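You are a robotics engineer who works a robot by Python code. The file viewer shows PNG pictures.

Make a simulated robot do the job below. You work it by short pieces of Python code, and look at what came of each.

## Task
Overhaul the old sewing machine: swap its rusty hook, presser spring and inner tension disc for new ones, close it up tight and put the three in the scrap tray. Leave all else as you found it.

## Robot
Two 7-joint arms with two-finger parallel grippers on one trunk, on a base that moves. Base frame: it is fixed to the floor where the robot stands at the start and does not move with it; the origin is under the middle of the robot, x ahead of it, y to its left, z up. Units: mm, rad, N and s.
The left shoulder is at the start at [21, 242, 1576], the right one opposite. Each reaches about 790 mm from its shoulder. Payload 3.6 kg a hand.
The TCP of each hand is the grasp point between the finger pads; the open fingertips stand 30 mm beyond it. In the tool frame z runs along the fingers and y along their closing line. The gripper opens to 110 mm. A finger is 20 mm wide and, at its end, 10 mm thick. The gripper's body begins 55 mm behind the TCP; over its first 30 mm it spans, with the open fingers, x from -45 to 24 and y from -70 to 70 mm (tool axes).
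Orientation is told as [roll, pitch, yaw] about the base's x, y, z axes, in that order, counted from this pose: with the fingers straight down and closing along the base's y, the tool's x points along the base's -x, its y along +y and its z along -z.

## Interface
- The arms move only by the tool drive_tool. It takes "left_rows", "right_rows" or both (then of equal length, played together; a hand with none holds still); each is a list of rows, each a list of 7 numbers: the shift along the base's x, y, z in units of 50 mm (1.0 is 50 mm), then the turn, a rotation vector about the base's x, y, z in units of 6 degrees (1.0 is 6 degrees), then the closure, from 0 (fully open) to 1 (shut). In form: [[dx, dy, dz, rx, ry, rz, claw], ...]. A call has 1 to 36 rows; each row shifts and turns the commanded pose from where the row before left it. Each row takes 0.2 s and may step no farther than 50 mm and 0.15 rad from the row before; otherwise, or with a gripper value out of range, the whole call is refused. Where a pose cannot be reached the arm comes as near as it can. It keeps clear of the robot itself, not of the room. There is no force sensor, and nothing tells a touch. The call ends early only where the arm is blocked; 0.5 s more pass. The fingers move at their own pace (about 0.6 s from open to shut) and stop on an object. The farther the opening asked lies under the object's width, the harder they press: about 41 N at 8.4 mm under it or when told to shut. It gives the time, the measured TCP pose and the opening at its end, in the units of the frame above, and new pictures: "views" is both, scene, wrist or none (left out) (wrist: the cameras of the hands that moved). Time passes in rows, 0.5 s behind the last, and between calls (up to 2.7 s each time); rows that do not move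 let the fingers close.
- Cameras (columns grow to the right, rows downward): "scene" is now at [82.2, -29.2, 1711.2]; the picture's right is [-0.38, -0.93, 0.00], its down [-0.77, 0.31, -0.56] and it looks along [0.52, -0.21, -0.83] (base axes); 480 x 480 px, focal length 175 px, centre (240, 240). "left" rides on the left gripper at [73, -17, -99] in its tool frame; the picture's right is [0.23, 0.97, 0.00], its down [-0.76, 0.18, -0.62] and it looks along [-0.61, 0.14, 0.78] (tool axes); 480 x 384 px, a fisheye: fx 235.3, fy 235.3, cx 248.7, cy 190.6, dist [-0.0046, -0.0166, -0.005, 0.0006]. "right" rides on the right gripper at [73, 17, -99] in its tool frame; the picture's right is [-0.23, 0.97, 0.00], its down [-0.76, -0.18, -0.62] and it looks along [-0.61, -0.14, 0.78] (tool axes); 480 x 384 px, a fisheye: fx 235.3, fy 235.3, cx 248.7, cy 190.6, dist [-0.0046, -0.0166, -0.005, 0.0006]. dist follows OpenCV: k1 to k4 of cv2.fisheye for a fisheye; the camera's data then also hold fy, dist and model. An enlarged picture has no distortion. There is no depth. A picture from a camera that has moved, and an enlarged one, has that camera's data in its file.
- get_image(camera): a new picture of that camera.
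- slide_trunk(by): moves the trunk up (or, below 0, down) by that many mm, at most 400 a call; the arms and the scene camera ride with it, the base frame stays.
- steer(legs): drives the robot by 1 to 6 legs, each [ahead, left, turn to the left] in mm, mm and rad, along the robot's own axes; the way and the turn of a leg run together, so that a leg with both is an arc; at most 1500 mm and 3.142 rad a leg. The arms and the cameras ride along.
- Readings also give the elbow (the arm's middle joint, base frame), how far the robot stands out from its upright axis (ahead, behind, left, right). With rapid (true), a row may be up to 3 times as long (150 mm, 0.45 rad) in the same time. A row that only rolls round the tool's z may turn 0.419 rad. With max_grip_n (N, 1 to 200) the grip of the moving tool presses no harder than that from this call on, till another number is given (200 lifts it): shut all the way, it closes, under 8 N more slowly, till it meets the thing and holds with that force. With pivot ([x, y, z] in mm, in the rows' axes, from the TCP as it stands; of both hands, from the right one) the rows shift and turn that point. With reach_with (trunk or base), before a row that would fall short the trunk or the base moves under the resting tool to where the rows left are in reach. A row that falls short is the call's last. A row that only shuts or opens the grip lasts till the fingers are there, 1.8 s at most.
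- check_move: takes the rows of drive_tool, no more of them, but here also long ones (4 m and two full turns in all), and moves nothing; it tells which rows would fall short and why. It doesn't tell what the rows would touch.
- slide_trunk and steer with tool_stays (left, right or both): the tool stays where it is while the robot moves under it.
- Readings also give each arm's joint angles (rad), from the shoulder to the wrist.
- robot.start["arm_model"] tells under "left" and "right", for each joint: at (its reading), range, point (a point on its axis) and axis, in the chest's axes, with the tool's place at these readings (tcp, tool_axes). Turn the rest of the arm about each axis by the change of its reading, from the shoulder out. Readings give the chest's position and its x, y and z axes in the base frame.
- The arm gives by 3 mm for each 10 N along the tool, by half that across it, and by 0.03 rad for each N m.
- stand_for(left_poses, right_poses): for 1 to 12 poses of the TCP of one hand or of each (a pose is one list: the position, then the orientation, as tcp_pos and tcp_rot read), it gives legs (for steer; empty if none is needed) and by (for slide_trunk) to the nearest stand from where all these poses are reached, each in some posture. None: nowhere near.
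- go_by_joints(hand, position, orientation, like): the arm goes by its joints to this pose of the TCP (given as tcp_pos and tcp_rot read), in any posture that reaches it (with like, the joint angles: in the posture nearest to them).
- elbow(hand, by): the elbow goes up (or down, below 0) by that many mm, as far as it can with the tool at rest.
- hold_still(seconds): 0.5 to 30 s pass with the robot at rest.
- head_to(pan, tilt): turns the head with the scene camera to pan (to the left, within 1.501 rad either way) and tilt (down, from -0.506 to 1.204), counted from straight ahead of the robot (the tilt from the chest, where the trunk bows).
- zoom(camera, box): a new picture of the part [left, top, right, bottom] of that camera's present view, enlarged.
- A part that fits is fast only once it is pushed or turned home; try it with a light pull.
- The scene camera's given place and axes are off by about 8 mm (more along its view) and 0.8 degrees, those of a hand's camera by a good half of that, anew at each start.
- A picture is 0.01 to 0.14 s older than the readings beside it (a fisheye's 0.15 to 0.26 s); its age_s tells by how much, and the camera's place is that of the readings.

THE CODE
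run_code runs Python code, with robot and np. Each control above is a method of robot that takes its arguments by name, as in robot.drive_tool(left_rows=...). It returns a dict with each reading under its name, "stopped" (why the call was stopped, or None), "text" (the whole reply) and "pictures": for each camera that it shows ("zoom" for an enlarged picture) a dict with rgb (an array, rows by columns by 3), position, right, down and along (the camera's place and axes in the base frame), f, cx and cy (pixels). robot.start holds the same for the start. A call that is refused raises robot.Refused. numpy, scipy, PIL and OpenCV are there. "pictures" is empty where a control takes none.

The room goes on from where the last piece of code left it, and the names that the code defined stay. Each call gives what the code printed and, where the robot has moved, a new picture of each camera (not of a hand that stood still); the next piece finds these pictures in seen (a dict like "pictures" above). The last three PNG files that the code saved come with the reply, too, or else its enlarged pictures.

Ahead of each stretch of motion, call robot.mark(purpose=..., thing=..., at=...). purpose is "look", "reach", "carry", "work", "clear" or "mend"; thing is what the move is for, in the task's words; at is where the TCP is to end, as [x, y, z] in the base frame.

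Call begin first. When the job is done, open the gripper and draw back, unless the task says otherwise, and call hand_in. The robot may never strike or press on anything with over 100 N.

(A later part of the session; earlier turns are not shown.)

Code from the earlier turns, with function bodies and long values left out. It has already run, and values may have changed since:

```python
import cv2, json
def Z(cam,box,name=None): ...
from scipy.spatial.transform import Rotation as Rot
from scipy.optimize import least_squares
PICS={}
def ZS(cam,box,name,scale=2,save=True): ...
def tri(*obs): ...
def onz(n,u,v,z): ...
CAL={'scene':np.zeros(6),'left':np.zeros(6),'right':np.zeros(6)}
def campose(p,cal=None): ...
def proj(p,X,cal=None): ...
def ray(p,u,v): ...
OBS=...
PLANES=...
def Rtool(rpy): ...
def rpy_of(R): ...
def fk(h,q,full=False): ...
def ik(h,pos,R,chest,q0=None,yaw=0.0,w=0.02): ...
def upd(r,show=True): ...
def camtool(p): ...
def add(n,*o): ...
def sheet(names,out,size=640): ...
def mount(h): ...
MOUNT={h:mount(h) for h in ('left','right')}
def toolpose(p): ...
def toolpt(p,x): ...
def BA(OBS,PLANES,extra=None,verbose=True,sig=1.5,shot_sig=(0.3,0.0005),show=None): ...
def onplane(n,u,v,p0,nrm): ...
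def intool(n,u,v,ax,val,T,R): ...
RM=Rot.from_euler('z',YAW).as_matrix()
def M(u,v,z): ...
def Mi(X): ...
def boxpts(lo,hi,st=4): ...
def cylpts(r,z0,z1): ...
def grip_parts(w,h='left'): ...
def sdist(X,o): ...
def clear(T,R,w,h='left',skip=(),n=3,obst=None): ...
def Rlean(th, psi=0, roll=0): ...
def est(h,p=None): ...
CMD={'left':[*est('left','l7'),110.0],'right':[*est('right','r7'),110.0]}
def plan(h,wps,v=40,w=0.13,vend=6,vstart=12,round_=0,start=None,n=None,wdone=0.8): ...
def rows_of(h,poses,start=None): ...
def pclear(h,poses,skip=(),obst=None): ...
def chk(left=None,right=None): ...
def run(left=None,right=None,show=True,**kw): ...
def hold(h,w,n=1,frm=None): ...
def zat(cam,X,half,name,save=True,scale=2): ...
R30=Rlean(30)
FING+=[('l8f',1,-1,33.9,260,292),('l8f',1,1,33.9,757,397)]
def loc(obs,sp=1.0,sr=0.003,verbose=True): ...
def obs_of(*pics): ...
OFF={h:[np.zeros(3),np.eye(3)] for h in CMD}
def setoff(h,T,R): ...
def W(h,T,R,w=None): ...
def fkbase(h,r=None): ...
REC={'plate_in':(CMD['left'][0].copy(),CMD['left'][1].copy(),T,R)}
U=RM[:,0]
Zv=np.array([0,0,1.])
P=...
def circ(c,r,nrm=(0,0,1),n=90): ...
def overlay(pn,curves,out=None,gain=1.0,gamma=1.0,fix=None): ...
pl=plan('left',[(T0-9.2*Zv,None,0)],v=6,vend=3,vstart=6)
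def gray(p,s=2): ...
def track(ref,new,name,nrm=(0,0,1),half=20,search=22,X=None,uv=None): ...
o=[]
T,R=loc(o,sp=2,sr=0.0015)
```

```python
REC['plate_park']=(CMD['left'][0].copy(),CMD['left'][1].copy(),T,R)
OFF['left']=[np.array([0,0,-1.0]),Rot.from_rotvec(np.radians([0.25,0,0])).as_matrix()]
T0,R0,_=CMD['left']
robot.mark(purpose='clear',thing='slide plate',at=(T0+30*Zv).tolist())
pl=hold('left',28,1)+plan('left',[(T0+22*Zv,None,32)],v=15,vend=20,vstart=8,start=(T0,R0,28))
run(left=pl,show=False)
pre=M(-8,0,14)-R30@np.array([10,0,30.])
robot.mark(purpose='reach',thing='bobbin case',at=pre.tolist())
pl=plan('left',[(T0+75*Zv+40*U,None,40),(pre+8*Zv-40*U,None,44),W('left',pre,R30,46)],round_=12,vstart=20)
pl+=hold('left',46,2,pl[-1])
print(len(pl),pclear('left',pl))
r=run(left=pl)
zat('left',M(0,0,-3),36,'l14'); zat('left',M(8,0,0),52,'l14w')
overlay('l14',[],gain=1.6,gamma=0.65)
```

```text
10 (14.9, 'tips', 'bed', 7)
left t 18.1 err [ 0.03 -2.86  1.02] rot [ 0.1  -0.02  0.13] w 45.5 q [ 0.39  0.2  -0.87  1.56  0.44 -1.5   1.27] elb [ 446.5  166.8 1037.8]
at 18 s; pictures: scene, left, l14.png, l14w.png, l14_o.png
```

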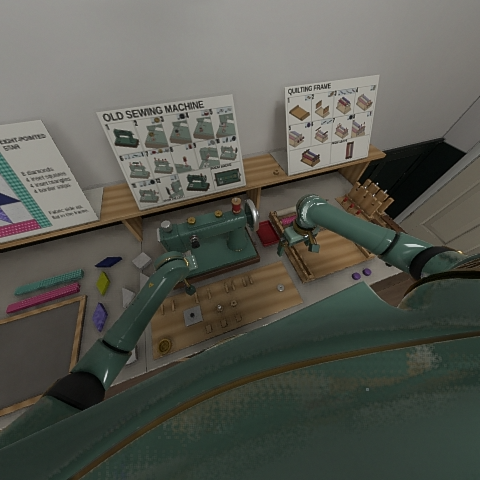

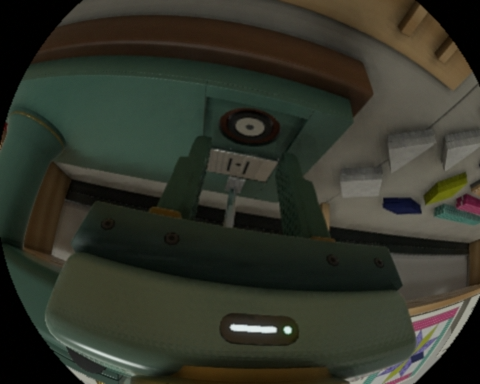

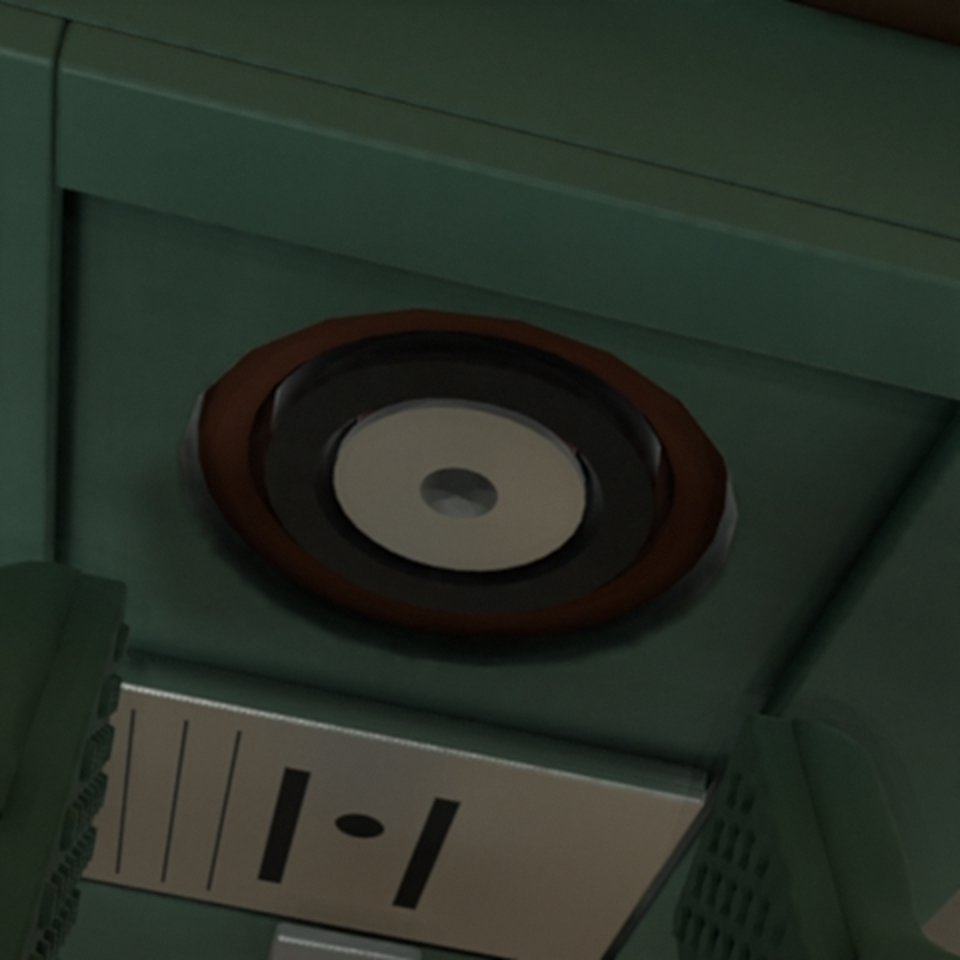

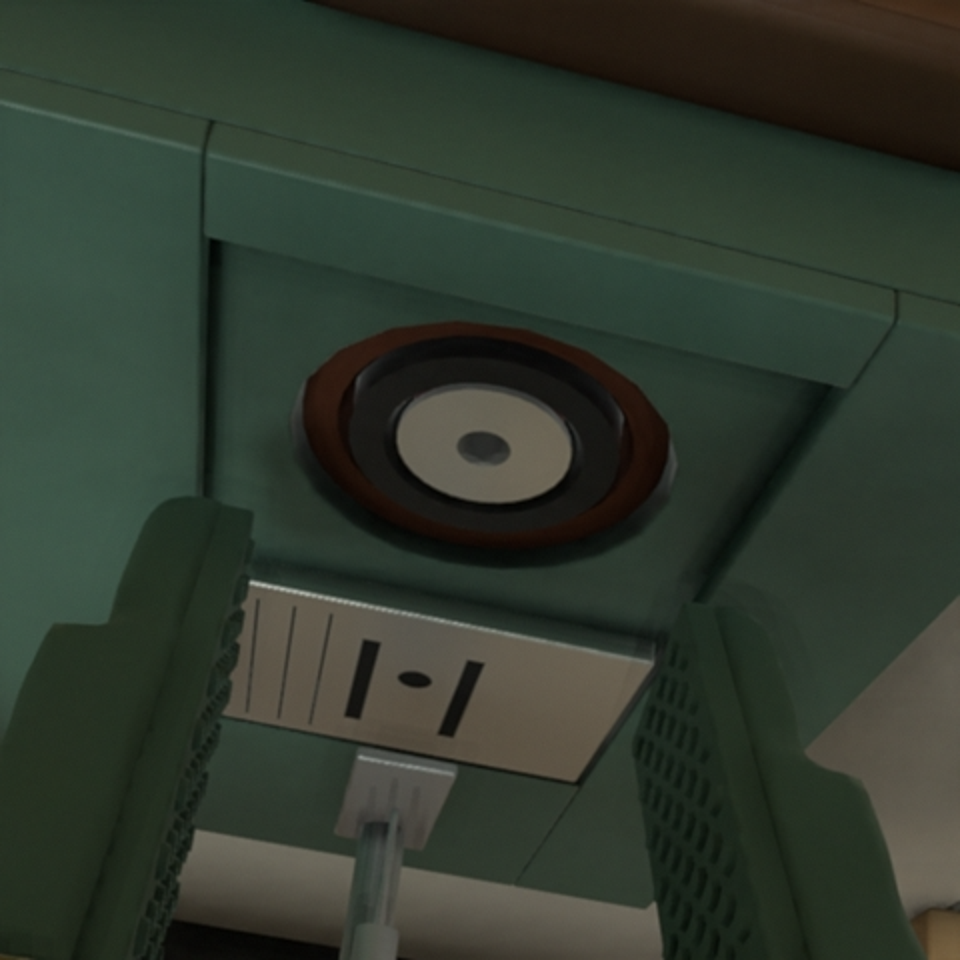

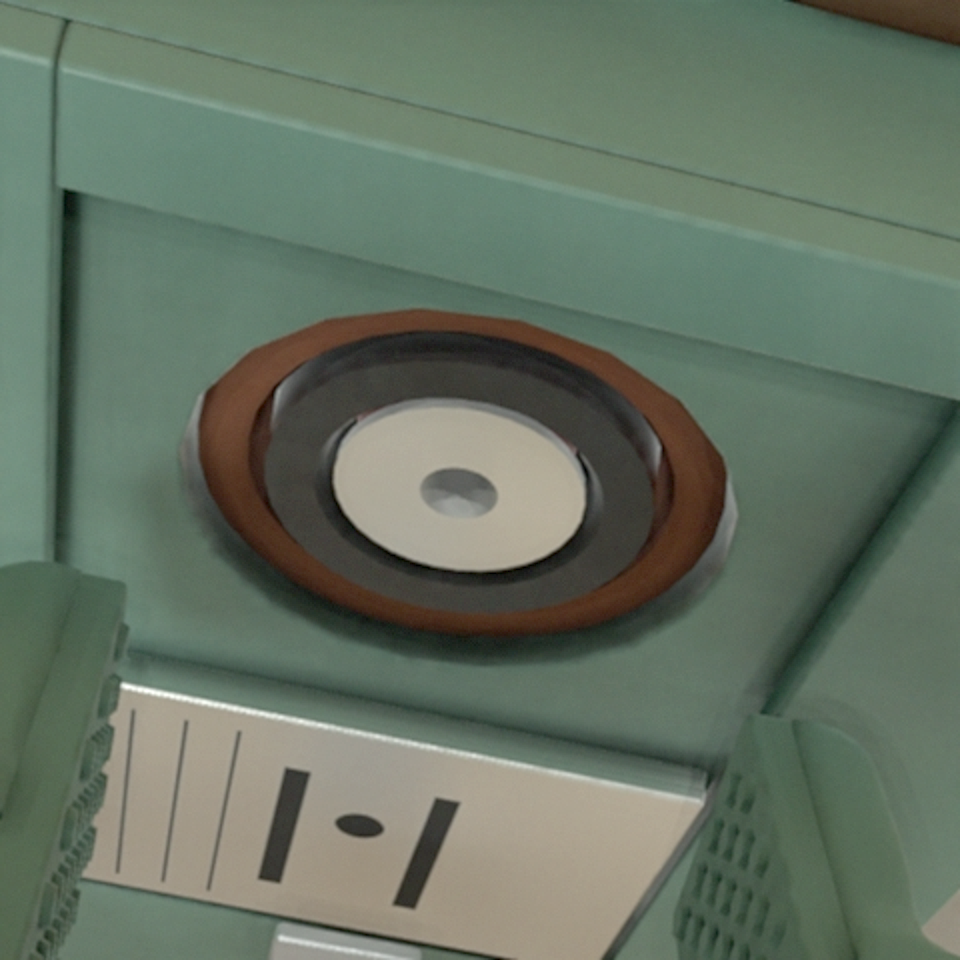

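```python
LM=['nhole','slotRn','slotRf','slotLn','slotLf','sR','sL','nFL']
def autoloc(new,refs=('l8',),names=LM,thr=0.7,add_obs=False,**kw):
    o=[]
    for pn in ([new] if isinstance(new,str) else new):
        for n in names:
            c=proj(pn,P[n])
            if not(30<c[0]<930 and 30<c[1]<930): continue
            best=None
            for ref in refs:
                if not any(x[0]==ref for x in OBS[n]): continue
                t=track(ref,pn,n,half=14)
                if t and (best is None or t[2]>best[2]): best=t
            if best and best[2]>thr: o.append((pn,n,best[0],best[1]))
    print([(a,b,round(u),round(v)) for a,b,u,v in o])
    if add_obs:
        for pn,n,u,v in o: add(n,(pn,u,v))
    kw.setdefault('sp',2); kw.setdefault('sr',0.0015)
    return loc(o,**kw)
T,R=autoloc(['l14','l14w'],add_obs=True)
add('rNR',('l14',63,187),('l14w',207,238),('s10',777,613)); add('rNL',('l14w',849,388),('s10',254,773))
add('nNL',('l14',705,798),('l14w',654,659),('s10',200,356)); PLANES['plate']+=['rNR','rNL','nNL']
add('bob',('l14',459,492),('l14w',483,449),('s10',491,506))
cal,P=BA(OBS,PLANES,shot_sig=(1.2,0.0015),verbose=1,show=['knob','pNL','pNR','nhole','sR','sL','rNR','rNL','nNL','bob','bNL']); CAL.update(cal)
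OM=np.mean([P[n] for n in ('pNL','pNR','pFL','pFR')],0); print(OM,Mi(P['bob']),Mi(P['rNR']),Mi(P['rNL']),Mi(P['nNL']))
def fixpic(names,T,R):
    """store corrected copies of the pictures, with the tool at T,R"""
    for n in names:
        p=dict(PICS[n]); m,Rm=MOUNT[p['cam']]; Rc=R@Rm
        p.update(position=T+R@m,right=Rc[:,0],down=Rc[:,1],along=Rc[:,2]); PICS[n+'c']=p
T,R=loc(obs_of('l14','l14w'),sp=2,sr=0.0015); fixpic(['l14','l14w'],T,R)
def fitc(pn,pts,z):
    X=np.array([Mi(onz(pn,u,v,OM[2]+z)) for u,v in pts])[:,:2]
    s=least_squares(lambda c:np.linalg.norm(X-c[:2],axis=1)-c[2],[*X.mean(0),10]); return s.x,np.abs(s.fun).max()
C={'hole':[(202,392),(245,352),(330,320),(420,309),(520,322),(607,351),(682,402),(724,455),(738,515),(720,578),(665,628),(590,655),(500,665),(400,650),(300,610),(225,550),(187,490),(180,450)],
'hook':[(198,440),(215,500),(265,555),(345,605),(440,630),(530,633),(620,612),(690,570),(722,520),(727,480)],
'case':[(265,460),(350,372),(450,357),(550,375),(630,430),(655,490),(640,550),(580,598),(490,614),(400,600),(320,560),(280,510)],
'bob':[(334,482),(360,428),(440,406),(520,420),(575,465),(586,505),(560,550),(480,571),(400,555),(350,520)]}
for k,v in C.items(): print(k,[(z,*fitc('l14c',v,z)) for z in (-4,-5,-6,-8)])
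```

```text
[('l14', 'nhole', 359, 825), ('l14', 'slotRn', 296, 770), ('l14', 'slotRf', 269, 881), ('l14', 'slotLn', 448, 801), ('l14', 'slotLf', 405, 906), ('l14', 'sR', 58, 63), ('l14w', 'nhole', 414, 679), ('l14w', 'slotRn', 371, 642), ('l14w', 'slotRf', 352, 717), ('l14w', 'slotLn', 476, 663), ('l14w', 'slotLf', 446, 735), ('l14w', 'sR', 205, 151), ('l14w', 'sL', 895, 318), ('l14w', 'nFL', 578, 782)]
loc left vs cmd [ 0.1  -0.26 -1.37] [ 0.13 -0.08  0.04] res [0.6 1.7 0.4 0.8 0.8 0.9 0.5 1.4 1.5 1.  0.7 0.8 2.1 1.9] sd [0.19 0.09 0.19]
cost 93.69040681618006 n 590 finger [ 9.71  0.73 29.94] 3.9423088419102896
scene [ 0.09 -0.39  0.23] [-3.03  2.44  0.04] sd [0.13 0.13 0.09] [1.75 1.74 1.52]
left [ 0.54 -0.04  0.17] [ 2.35  1.81 -7.03] sd [0.1  0.09 0.06] [0.29 0.36 0.62]
right [ 0.18 -0.09 -0.35] [ 0.37  0.34 -0.61] sd [0.12 0.1  0.07] [0.32 0.4  0.57]
bNL [499.65 130.5  762.64] [0.75 0.75 1.06] t1:0.5 l2:0.8 r2:2.0 s5:1.3 r4:0.6 l10h:0.6
knob [759.25 -46.4  828.17] [0.81 0.52 0.89] m2:0.4 l2:0.5 l3:1.5 l4:0.0 s4:1.8 r5:2.3 l7:4.6 s7:1.2 l8:1.1 l8f:2.3
pNL [731.87 -14.06 818.16] [0.75 0.54 0.87] m2:0.2 l2:0.8 l3:1.3 l4:0.6 s4:0.5 r5:0.4 l7:1.1 l8:2.9
pNR [729.11 -75.86 818.24] [0.74 0.5  0.87] m2:2.5 l2:1.6 l3:1.8 l4:0.7 s4:1.5 r5:0.6 l7:2.1 s7:2.5 l8:2.3
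nhole [806.52 -48.67 818.27] [0.89 0.54 0.87] l8:0.4 l8f:1.0 l7:1.1 l3:1.5 m2:1.6 s8:0.6 l9:0.3 s10:1.8 l14:0.5 l14w:0.6
sR [718.29 -76.55 818.25] [0.72 0.49 0.87] l8:4.0 l7:1.2 l4:0.8 l3:0.6 s4:3.6 l9:0.8 s10:2.2 l14:1.6 l14w:1.2
sL [721.39 -12.58 818.18] [0.73 0.54 0.87] l8:3.8 l7:1.0 l4:0.8 l3:2.0 s4:1.7 l9:1.5 s10:1.9 l14w:1.2
rNR [728.27 -76.74 818.24] [0.75 0.51 0.87] l14:2.2 l14w:1.4 s10:2.0
rNL [731.41 -12.91 818.23] [0.77 0.56 0.88] l14w:0.7 s10:0.6
nNL [789.97 -17.08 818.1 ] [0.91 0.58 0.88] l14:1.8 l14w:2.2 s10:3.2
bob [759.12 -46.39 812.17] [0.96 0.53 1.02] l14:0.7 l14w:0.7 s10:0.4
[759.04 -46.39 818.21] [ 0.08  0.01 -6.04] [-29.22 -31.84   0.03] [-29.26  32.06   0.02] [29.44 30.81 -0.12]
loc left vs cmd [ 0.13 -0.57 -1.05] [ 0.16 -0.03  0.05] res [1.2 0.5 0.6 1.2 0.9 0.9 1.5 1.3 0.4 1.1 1.1 1.  0.3 0.3 2.4 1.1 0.5 1.6 2.  0.7 0.6] sd [0.14 0.08 0.14]
hole [(-4, array([-0.68,  0.17, 22.22]), np.float64(0.5937228954873213)), (-5, array([ 0.62,  0.32, 22.44]), np.float64(0.5995476838719114)), (-6, array([ 1.92,  0.48, 22.66]), np.float64(0.6053724041146076)), (-8, array([ 4.53,  0.79, 23.09]), np.float64(0.6170218800510732))]
hook [(-4, array([-4.09, -0.43, 20.92]), np.float64(0.19765774873922837)), (-5, array([-2.83, -0.28, 21.12]), np.float64(0.19959688471305626)), (-6, array([-1.56, -0.13, 21.33]), np.float64(0.20153601806659438)), (-8, array([ 0.97,  0.17, 21.74]), np.float64(0.20541427531121315))]
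case [(-4, array([-2.21, -0.01, 15.78]), np.float64(0.3378866662968374)), (-5, array([-0.93,  0.14, 15.94]), np.float64(0.34120151233935125)), (-6, array([ 0.36,  0.3 , 16.09]), np.float64(0.3445163649211018)), (-8, array([ 2.93,  0.61, 16.4 ]), np.float64(0.3511460829445241))]
bob [(-4, array([-2.52, -0.22, 10.21]), np.float64(0.15268346978082192)), (-5, array([-1.23, -0.07, 10.31]), np.float64(0.15418138272322857)), (-6, array([ 0.05,  0.08, 10.41]), np.float64(0.1556792880156479)), (-8, array([ 2.61,  0.39, 10.61]), np.float64(0.15867511180519145))]
at 18 s; pictures: none, as the robot has not moved
```

```python
setoff('left',T,R)
ZS('scene',[135,110,185,160],'bb1'); ZS('scene',[175,105,225,155],'bb2'); ZS('scene',[240,140,320,220],'bb3')
for th in (35,40,45):
  for psi in (-45,45):
    Rr=Rlean(th,psi); print(th,psi,[clear(M(0,0,z)-Rr@np.array([10,0,30.]),Rr,38,skip=(('tips','bed'),),n=2) for z in (-7,15)])
```

```text
35 -45 [[(4.4, 'hous', 'head'), (4.5, 'box', 'head')], [(2.9, 'fing', 'head'), (4.4, 'hous', 'head')]]
35 45 [[(-5.9, 'wrist', 'tens'), (4.5, 'box', 'head')], [(-10.1, 'wrist', 'tens'), (-5.4, 'hous', 'tens')]]
40 -45 [[(10.9, 'box', 'head'), (11.0, 'tips', 'wood')], [(8.1, 'fing', 'head'), (10.9, 'box', 'head')]]
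40 45 [[(2.8, 'wrist', 'tens'), (10.9, 'box', 'head')], [(-4.7, 'wrist', 'tens'), (-0.9, 'hous', 'tens')]]
45 -45 [[(11.0, 'tips', 'wood'), (11.4, 'fing', 'bed')], [(13.2, 'fing', 'head'), (14.6, 'tips', 'foot')]]
45 45 [[(11.0, 'tips', 'wood'), (11.4, 'fing', 'bed')], [(0.9, 'wrist', 'tens'), (4.9, 'hous', 'tens')]]
at 18 s; pictures: bb1.png, bb2.png, bb3.png
```

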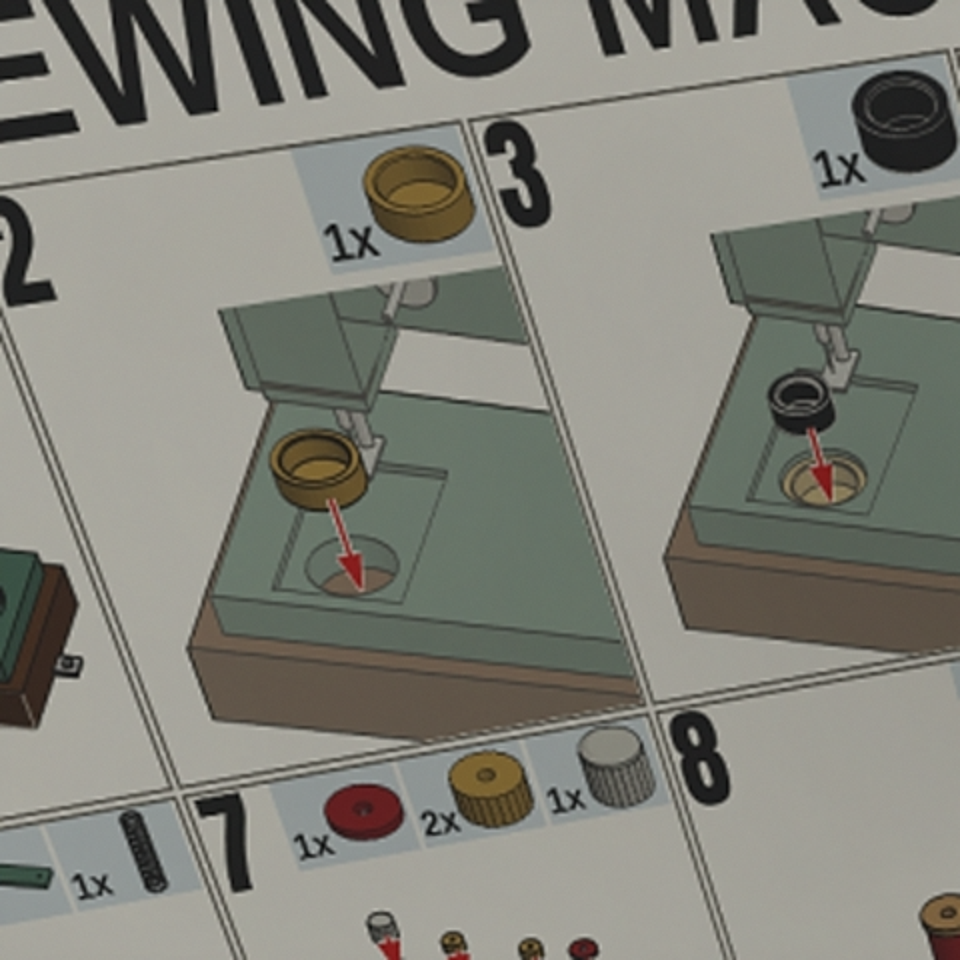

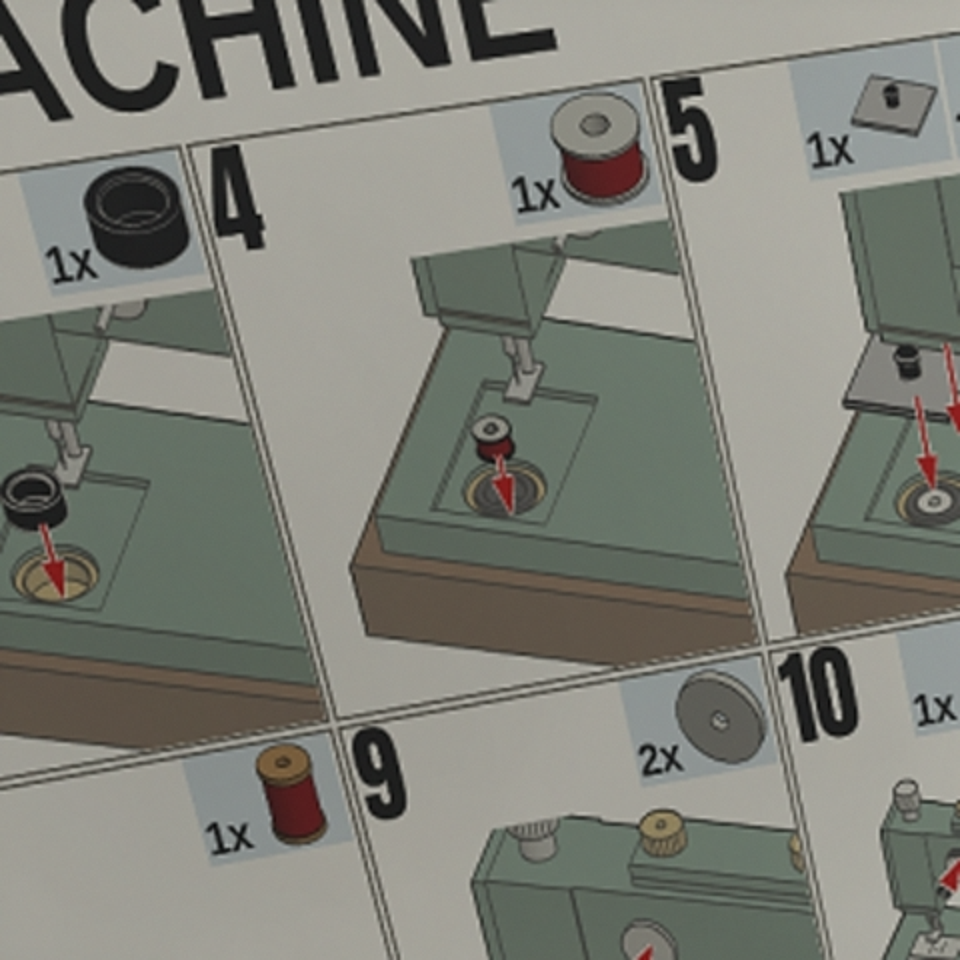

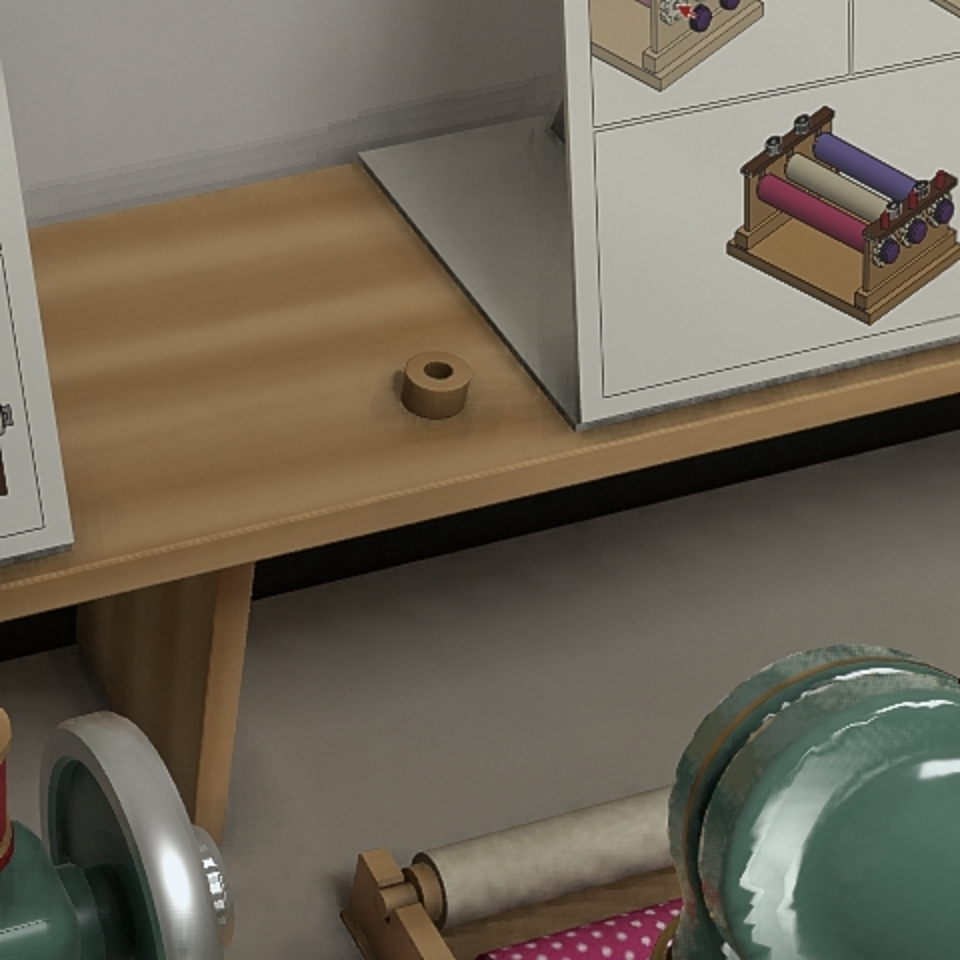

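```python
Rd=Rlean(42,-45); CN=np.array([10,0,30.])
tgt=M(0,0,1.0)-Rd@CN
robot.mark(purpose='reach',thing='bobbin case',at=(tgt-7*Zv).tolist())
mid=M(-6,2,10)-Rlean(38,-22)@CN
pl=plan('left',[W('left',mid,Rlean(38,-22),40),W('left',tgt,Rd,36)],round_=10)
pl+=hold('left',36,2,pl[-1])
print(len(pl),pclear('left',pl,skip=(('tips','bed'),)),chk(left=pl))
r=run(left=pl)
zat('left',M(0,0,-3),40,'l15'); zat('left',M(8,0,0),62,'l15w')
T,R=autoloc(['l15','l15w'],refs=('l14','l14w','l8'),names=LM+['rNR','rNL','nNL','bob']); print('corner',Mi(T+R@CN))
```

```text
12 (13.5, 'box', 'head', 9) every row is in reach
left t 20.8 err [1.08 0.74 1.05] rot [ 0.14 -0.1   0.09] w 35.3 q [ 0.64  0.54 -1.26  1.5   0.78 -0.64  0.36] elb [ 492.6  264.2 1097.4]
[('l15', 'slotRn', 622, 722), ('l15', 'slotLf', 839, 782), ('l15', 'nNL', 929, 661), ('l15', 'bob', 483, 516), ('l15w', 'slotRn', 529, 618), ('l15w', 'nFL', 802, 664), ('l15w', 'rNR', 148, 474), ('l15w', 'nNL', 721, 582), ('l15w', 'bob', 447, 493)]
loc left vs cmd [ 0.74  1.   -2.11] [ 0.26 -0.15  0.14] res [1.3 1.5 7.2 3.3 2.7 0.7 3.6 6.3 1.5] sd [0.41 0.32 0.22]
corner [ 0.6   1.67 -0.06]
at 21 s; pictures: scene, left, l15.png, l15w.png
```

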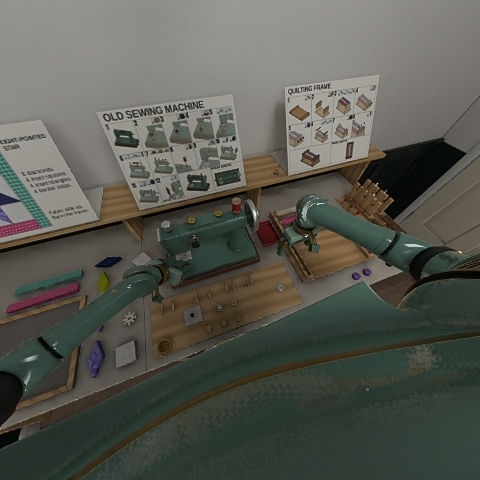

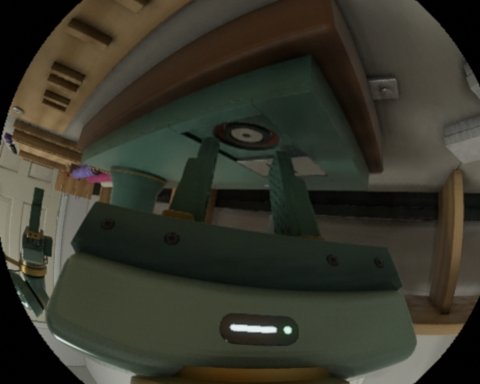

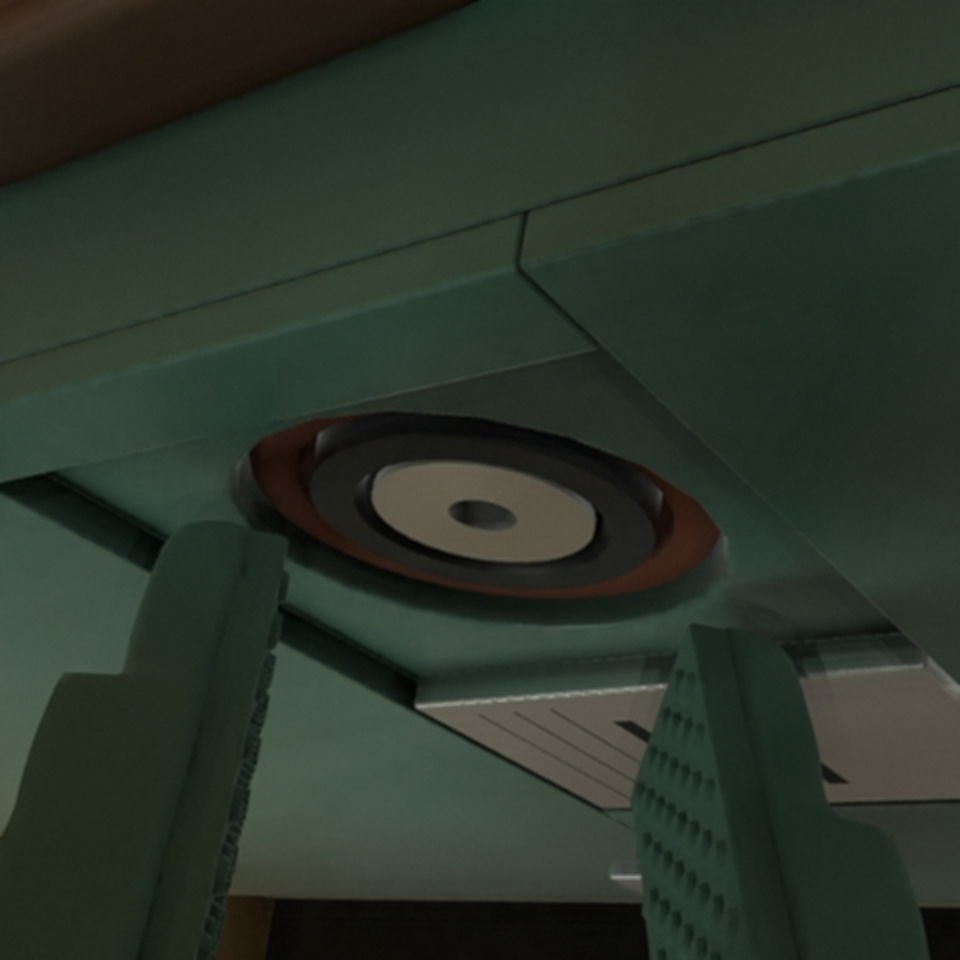

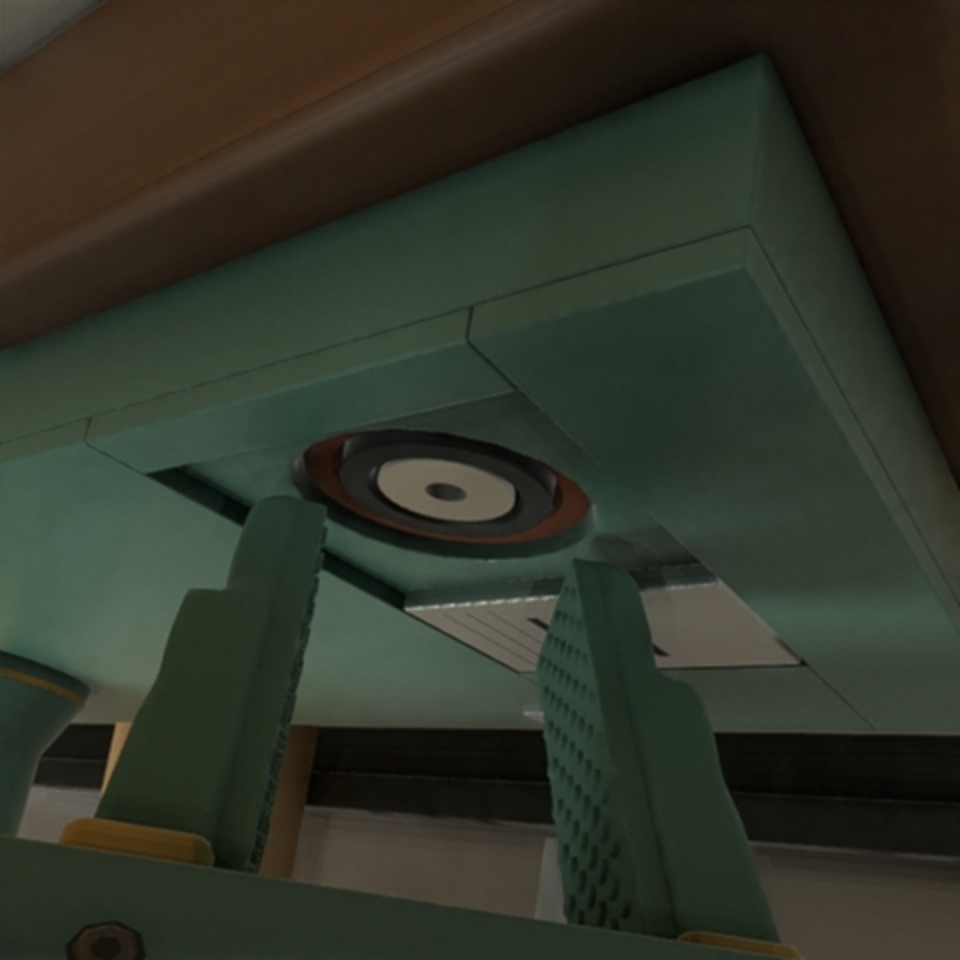

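```python
add('sL',('l15',519,266),('l15w',469,339)); add('sR',('l15w',88,443)); add('rNL',('l15',600,348),('l15w',516,391)); add('rNR',('l15w',146,474))
add('nNL',('l15',926,659),('l15w',718,581)); add('pFR',('l15',414,707),('l15w',404,608)); add('nFR',('l15',604,808),('l15w',520,672)); add('nFL',('l15w',803,663))
add('bob',('l15',483,515),('l15w',446,492)); add('slotRn',('l15',622,722),('l15w',530,619)); add('slotLf',('l15',840,782))
add('bedNL',('l15w',746,267),('l7',704,236),('s10',29,921),('l4',908,208))
add('seamL',('l15',526,211),('l15w',472,305),('l8',915,266),('l14w',898,290),('l9',944,304))
FING+=[('l15',1,-1,35.5,288,538),('l15',1,1,35.5,691,622)]
cal,P=BA(OBS,PLANES,shot_sig=(1.2,0.0015),verbose=1,show=['pFR','nFR','nFL','sR','sL','rNR','rNL','nNL','bob','bedNL','seamL','slotRn']); CAL.update(cal)
OM=np.mean([P[n] for n in ('pNL','pNR','pFL','pFR')],0); print(OM,'bob',Mi(P['bob']),'seam',Mi(P['seamL']),Mi(P['bedNL']))
T,R=loc(obs_of('l15','l15w'),sp=2,sr=0.0015); fixpic(['l15','l15w'],T,R); print('corner',Mi(T+R@CN))
C={'hole':[(500,424),(575,440),(650,470),(712,515),(727,555),(700,595),(640,618),(560,625),(470,615),(380,595),(300,560),(232,495),(250,450),(290,426)],
'hook':[(250,465),(268,505),(330,548),(420,581),(520,597),(610,595),(680,577),(717,545)],
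'case':[(310,482),(335,450),(400,433),(480,437),(560,460),(630,498),(655,538),(630,572),(560,590),(470,583),(380,553),(325,515)],
'bob':[(371,495),(400,469),(470,466),(550,487),(596,524),(570,555),(510,562),(430,545),(385,520)]}
for k,v in C.items(): print(k,[(z,*fitc('l15c',v,z)) for z in (-4,-5,-6,-7,-8)])
```

```text
cost 111.65643220774825 n 654 finger [ 9.72  0.81 29.93] 3.900105198202027
scene [ 0.12 -0.37  0.2 ] [-3.25  2.71 -0.15] sd [0.12 0.12 0.09] [1.7  1.68 1.48]
left [ 0.52 -0.1   0.14] [ 2.56  1.81 -7.27] sd [0.09 0.09 0.06] [0.27 0.32 0.54]
right [ 0.15 -0.08 -0.35] [ 0.34  0.32 -0.84] sd [0.12 0.1  0.07] [0.32 0.39 0.5 ]
pFR [786.36 -78.62 818.81] [0.72 0.49 0.76] m2:2.3 l3:1.2 l4:0.8 s4:1.6 r5:1.6 l7:0.9 l9:2.7 l15:4.3 l15w:2.5
nFL [832.28 -18.63 818.85] [0.86 0.53 0.76] m2:1.1 l3:2.1 l7:1.8 l8:0.7 l8f:2.6 l14w:1.6 l15w:0.5
nFR [829.25 -80.95 818.8 ] [0.82 0.52 0.76] m2:1.6 l3:0.8 s4:0.7 l7:0.7 l9:0.6 l15:1.4 l15w:0.9
sR [718.11 -76.63 818.83] [0.63 0.45 0.76] l8:4.3 l7:1.2 l4:0.7 l3:0.6 s4:3.7 l9:1.3 s10:3.2 l14:1.7 l14w:1.1 l15w:1.1
sL [721.09 -12.79 818.84] [0.64 0.47 0.75] l8:3.0 l7:0.9 l4:1.7 l3:1.8 s4:2.2 l9:1.8 s10:1.2 l14w:1.3 l15:1.6 l15w:0.3
slotRn [796.81 -55.93 819.14] [0.76 0.49 0.76] l8:0.3 l8f:3.0 l7:1.3 l3:1.0 s10:2.0 l14:1.2 l14w:1.1 l15:0.9 l15w:1.6
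rNR [727.93 -76.86 818.91] [0.65 0.47 0.76] l14:2.6 l14w:1.5 s10:2.3 l15w:0.6
rNL [730.71 -13.4  819.07] [0.66 0.49 0.75] l14w:1.2 s10:2.5 l15:1.4 l15w:2.3
nNL [789.96 -17.14 818.4 ] [0.77 0.51 0.76] l14:0.9 l14w:1.7 s10:2.6 l15:2.1 l15w:1.5
bob [758.5  -46.62 813.  ] [0.71 0.48 0.77] l14:0.6 l14w:0.7 s10:1.1 l15:1.1 l15w:0.3
bedNL [722.21  15.29 819.26] [0.7  0.51 0.82] l15w:1.1 l7:0.9 s10:0.2 l4:2.5
seamL [720.81 -12.74 815.41] [0.65 0.48 0.76] l15:0.9 l15w:1.2 l8:1.2 l14w:2.2 l9:0.6
[758.95 -46.45 818.81] bob [-0.45 -0.19 -5.81] seam [-39.77  31.77  -3.4 ] [-39.77  59.84   0.46]
loc left vs cmd [ 0.31  0.84 -1.41] [ 0.27 -0.14 -0.01] res [4.3 2.5 0.6 1.2 0.8 1.3 1.2 0.7 1.  1.7 1.3 0.5 1.1 2.1 2.1 1.4 0.9 0.2 1.4 0.6 1. ] sd [0.16 0.13 0.12]
corner [0.23 1.54 0.05]
hole [(-4, array([-0.8 , -0.05, 22.08]), np.float64(0.7265915422564468)), (-5, array([ 1.  , -1.54, 22.45]), np.float64(0.7386252559261557)), (-6, array([ 2.81, -3.04, 22.82]), np.float64(0.7506589635373935)), (-7, array([ 4.62, -4.53, 23.18]), np.float64(0.7626927565577724)), (-8, array([ 6.42, -6.02, 23.55]), np.float64(0.774726424128179))]
hook [(-4, array([-5.39,  3.63, 20.7 ]), np.float64(0.2557083042499677)), (-5, array([-3.66,  2.2 , 21.04]), np.float64(0.2599433042742554)), (-6, array([-1.93,  0.77, 21.38]), np.float64(0.26417832139003394)), (-7, array([-0.2 , -0.66, 21.73]), np.float64(0.26841333809696266)), (-8, array([ 1.52, -2.09, 22.07]), np.float64(0.272648318946505))]
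case [(-4, array([-3.07,  1.92, 15.46]), np.float64(0.4997931161357698)), (-5, array([-1.3 ,  0.46, 15.71]), np.float64(0.5080706166250373)), (-6, array([ 0.46, -1.  , 15.97]), np.float64(0.5163481177261957)), (-7, array([ 2.23, -2.46, 16.22]), np.float64(0.5246256508156435)), (-8, array([ 4.  , -3.92, 16.48]), np.float64(0.5329031531351962))]
bob [(-4, array([-3.56,  2.35,  9.85]), np.float64(0.2599916221705474)), (-5, array([-1.8 ,  0.9 , 10.02]), np.float64(0.2642975676780104)), (-6, array([-0.04, -0.56, 10.18]), np.float64(0.26860350974251546)), (-7, array([ 1.72, -2.01, 10.34]), np.float64(0.2729094633384719)), (-8, array([ 3.48, -3.46, 10.51]), np.float64(0.27721541732700317))]
at 21 s; pictures: none, as the robot has not moved
```

```python
setoff('left',T,R); WC=np.array([-0.45,-0.2])
pl=plan('left',[W('left',M(*WC,-2.5)-Rd@CN,Rd,36),W('left',M(*WC,-7.0)-Rd@CN,Rd,36)],v=3,vend=2,vstart=4)
pl+=hold('left',36,2,pl[-1])
r=run(left=pl)
zat('left',M(0,0,-3),34,'l16'); zat('left',M(8,0,0),62,'l16w')
LM2=LM+['rNR','rNL','nNL','bob','bedNL','seamL','pFR','nFR']
T,R=autoloc(['l16','l16w'],refs=('l15','l15w'),names=LM2); print('corner',Mi(T+R@CN))
```

```text
left t 21.9 err [-0.1  0.5  1.1] rot [ 0.04 -0.23  0.04] w 35.6 q [ 0.63  0.53 -1.26  1.48  0.78 -0.61  0.35] elb [ 489.9  261.6 1094.9]
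[('l16', 'sL', 542, 208), ('l16', 'rNL', 638, 300), ('l16', 'bob', 486, 470), ('l16', 'seamL', 553, 139), ('l16', 'pFR', 398, 685), ('l16', 'nFR', 624, 799), ('l16w', 'slotRn', 511, 586), ('l16w', 'sR', 82, 417), ('l16w', 'sL', 476, 330), ('l16w', 'nFL', 806, 632), ('l16w', 'rNR', 141, 447), ('l16w', 'rNL', 524, 379), ('l16w', 'nNL', 721, 554), ('l16w', 'bob', 446, 465), ('l16w', 'bedNL', 764, 269), ('l16w', 'seamL', 480, 295), ('l16w', 'pFR', 401, 573), ('l16w', 'nFR', 514, 632)]
loc left vs cmd [-0.05  0.58 -0.16] [ 0.12 -0.25  0.12] res [ 2.1  0.5  1.6  2.7  5.7  0.9 19.8  0.1  0.2  0.8  1.3  1.8  1.8  0.8  1.2  1.3  2.3  3.5] sd [0.18 0.15 0.12]
corner [-0.72 -0.53 -5.71]
at 22 s; pictures: scene, left, l16.png, l16w.png
```

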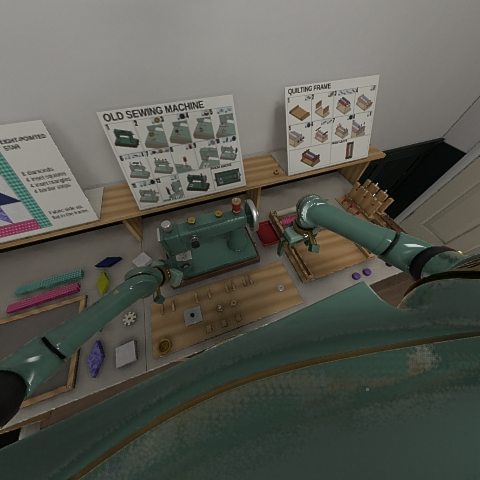

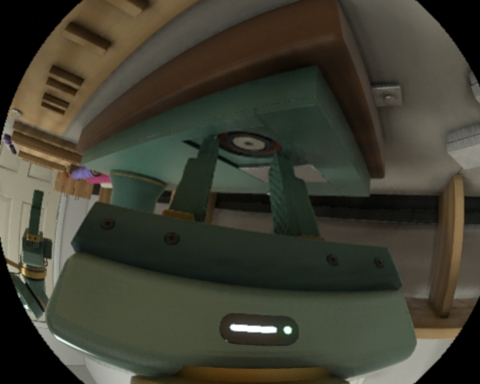

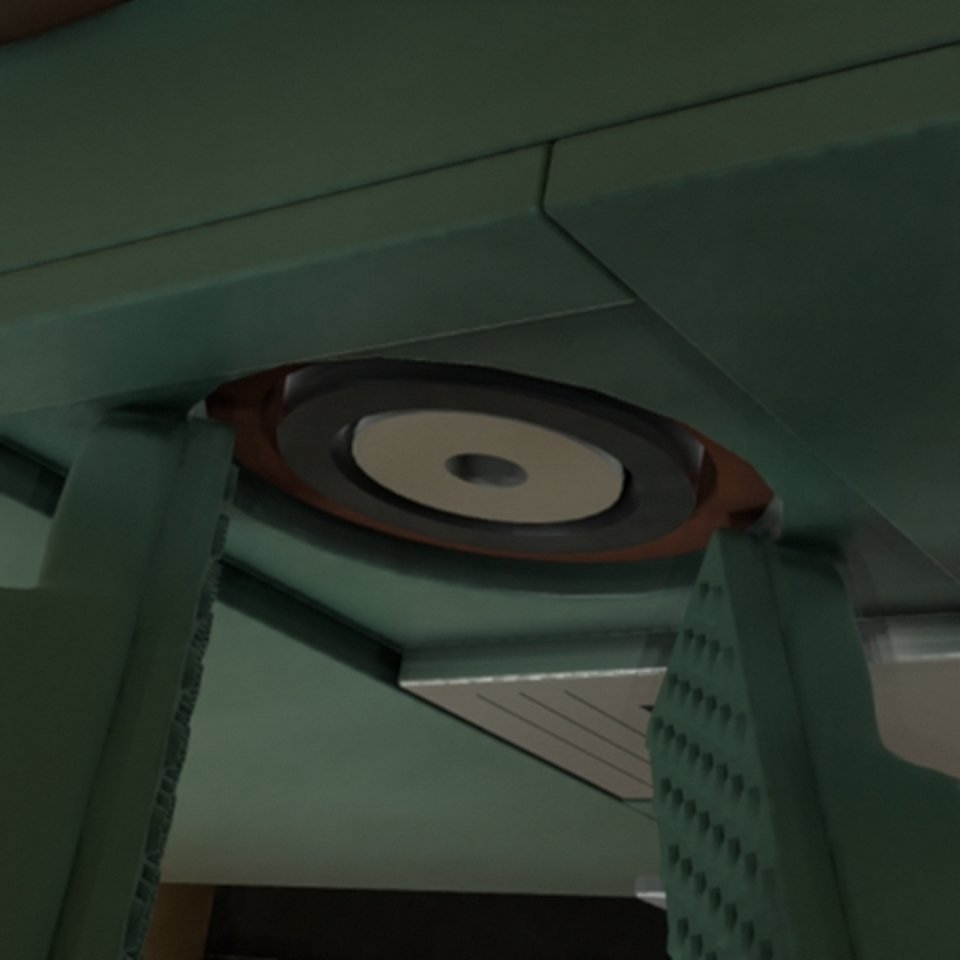

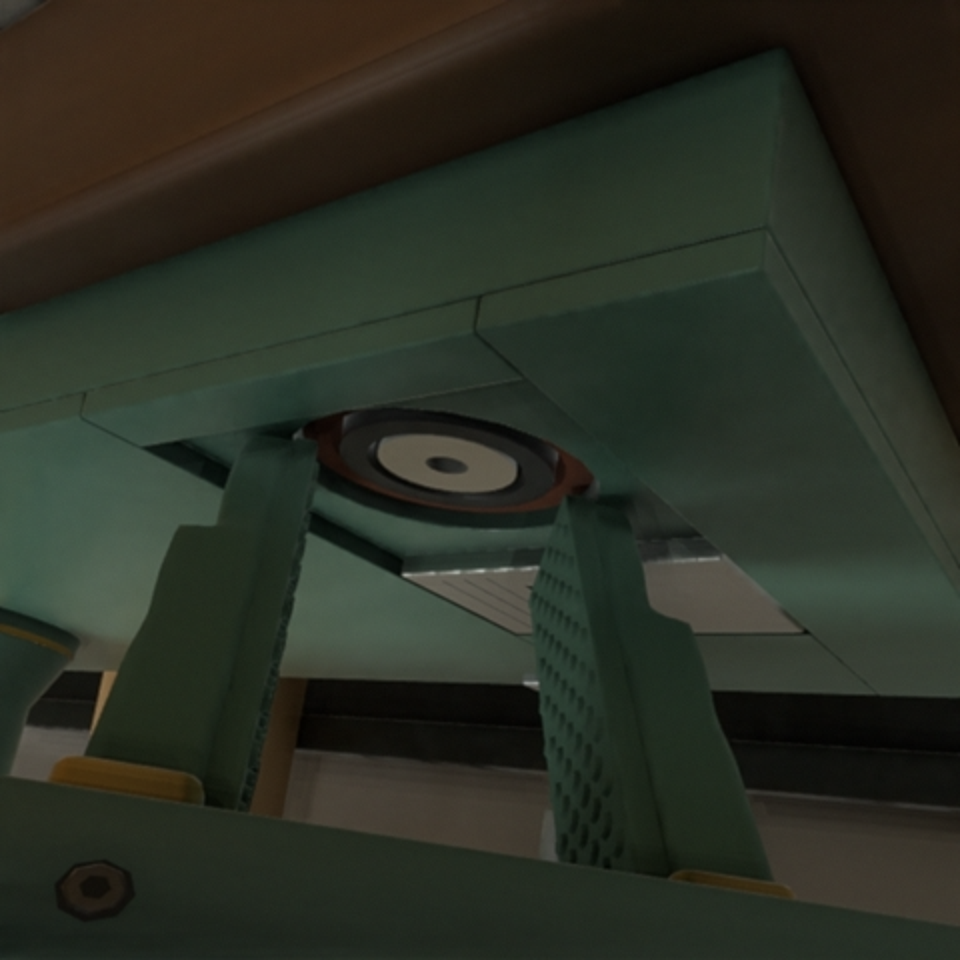

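```python
T0,R0,_=CMD['left']
pl=plan('left',[(T0-3*Zv+RM@np.array([0.25,0.3,0]),R0,36)],v=2,vend=2,vstart=4)
pl+=hold('left',36,2,pl[-1])
r=run(left=pl)
zat('left',M(0,0,-3),34,'l17'); zat('left',M(8,0,0),62,'l17w',save=False)
LM2.remove('slotRn')
T,R=autoloc(['l17','l17w'],refs=('l15','l15w'),names=LM2); print('corner',Mi(T+R@CN))
```

```text
left t 22.8 err [-0.37  0.31  3.8 ] rot [-0.43 -0.32 -0.02] w 35.6 q [ 0.64  0.53 -1.27  1.47  0.78 -0.6   0.34] elb [ 492.9  260.3 1094.3]
[('l17', 'sL', 537, 234), ('l17', 'rNL', 634, 326), ('l17', 'bob', 483, 490), ('l17', 'seamL', 547, 167), ('l17', 'pFR', 397, 703), ('l17', 'nFR', 622, 816), ('l17w', 'sR', 83, 428), ('l17w', 'sL', 471, 346), ('l17w', 'nFL', 803, 644), ('l17w', 'rNR', 141, 458), ('l17w', 'rNL', 519, 394), ('l17w', 'nNL', 719, 568), ('l17w', 'bob', 445, 477), ('l17w', 'bedNL', 759, 288), ('l17w', 'seamL', 477, 311), ('l17w', 'pFR', 400, 584), ('l17w', 'nFR', 513, 642)]
loc left vs cmd [-0.16  0.38  2.49] [-0.35 -0.32  0.01] res [1.1 0.7 2.8 2.  5.7 0.7 1.  1.1 1.6 1.1 2.4 0.6 0.4 1.6 1.1 2.  3.4] sd [0.19 0.15 0.12]
corner [-0.54 -0.69 -5.98]
at 23 s; pictures: scene, l17.png
```

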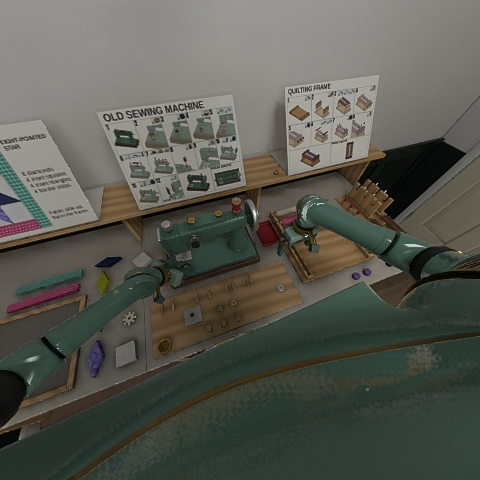

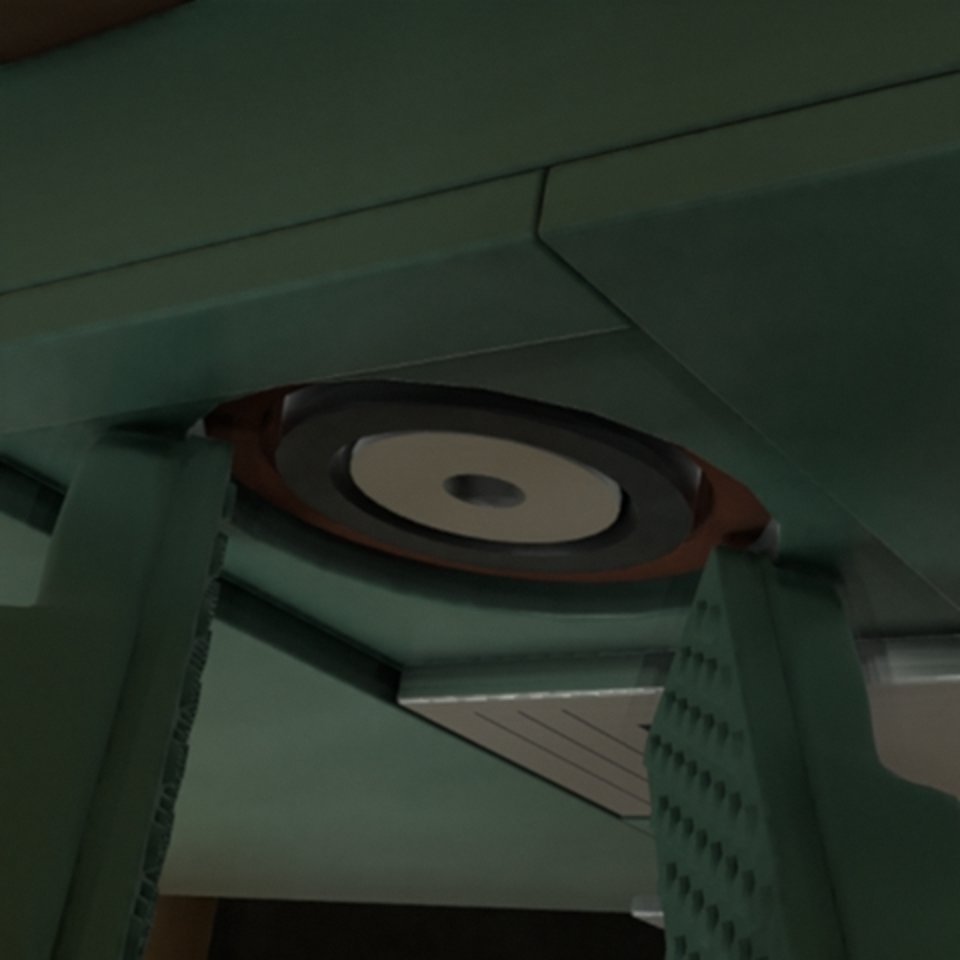

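```python
robot.mark(purpose='work',thing='bobbin case',at=CMD['left'][0].tolist())
r=run(left=hold('left',28.5,3))
zat('left',M(0,0,-3),34,'l18'); zat('left',M(8,0,0),62,'l18w',save=False)
T,R=autoloc(['l18','l18w'],refs=('l15','l15w'),names=LM2); print('corner',Mi(T+R@CN))
```

```text
left t 23.8 err [ 2.13 -0.09  4.4 ] rot [ 0.04 -0.23 -0.19] w 29.5 q [ 0.64  0.53 -1.27  1.47  0.78 -0.61  0.34] elb [ 491.   261.6 1095.4]
[('l18', 'sL', 540, 216), ('l18', 'rNL', 638, 307), ('l18', 'bob', 476, 476), ('l18', 'seamL', 549, 147), ('l18', 'pFR', 401, 688), ('l18', 'nFR', 594, 784), ('l18w', 'sR', 83, 420), ('l18w', 'sL', 474, 333), ('l18w', 'nFL', 806, 633), ('l18w', 'rNR', 143, 450), ('l18w', 'rNL', 521, 382), ('l18w', 'nNL', 722, 557), ('l18w', 'bob', 442, 468), ('l18w', 'bedNL', 763, 274), ('l18w', 'seamL', 479, 299), ('l18w', 'pFR', 403, 574)]
loc left vs cmd [0.03 0.04 2.01] [ 0.08 -0.24 -0.  ] res [ 2.   0.6 11.8  1.7  6.4 35.7  0.4  0.4  1.1  0.8  2.1  1.7  4.6  2.   1.4  3. ] sd [0.19 0.16 0.12]
corner [-0.38 -0.81 -6.54]
at 24 s; pictures: scene, left, l18.png
```

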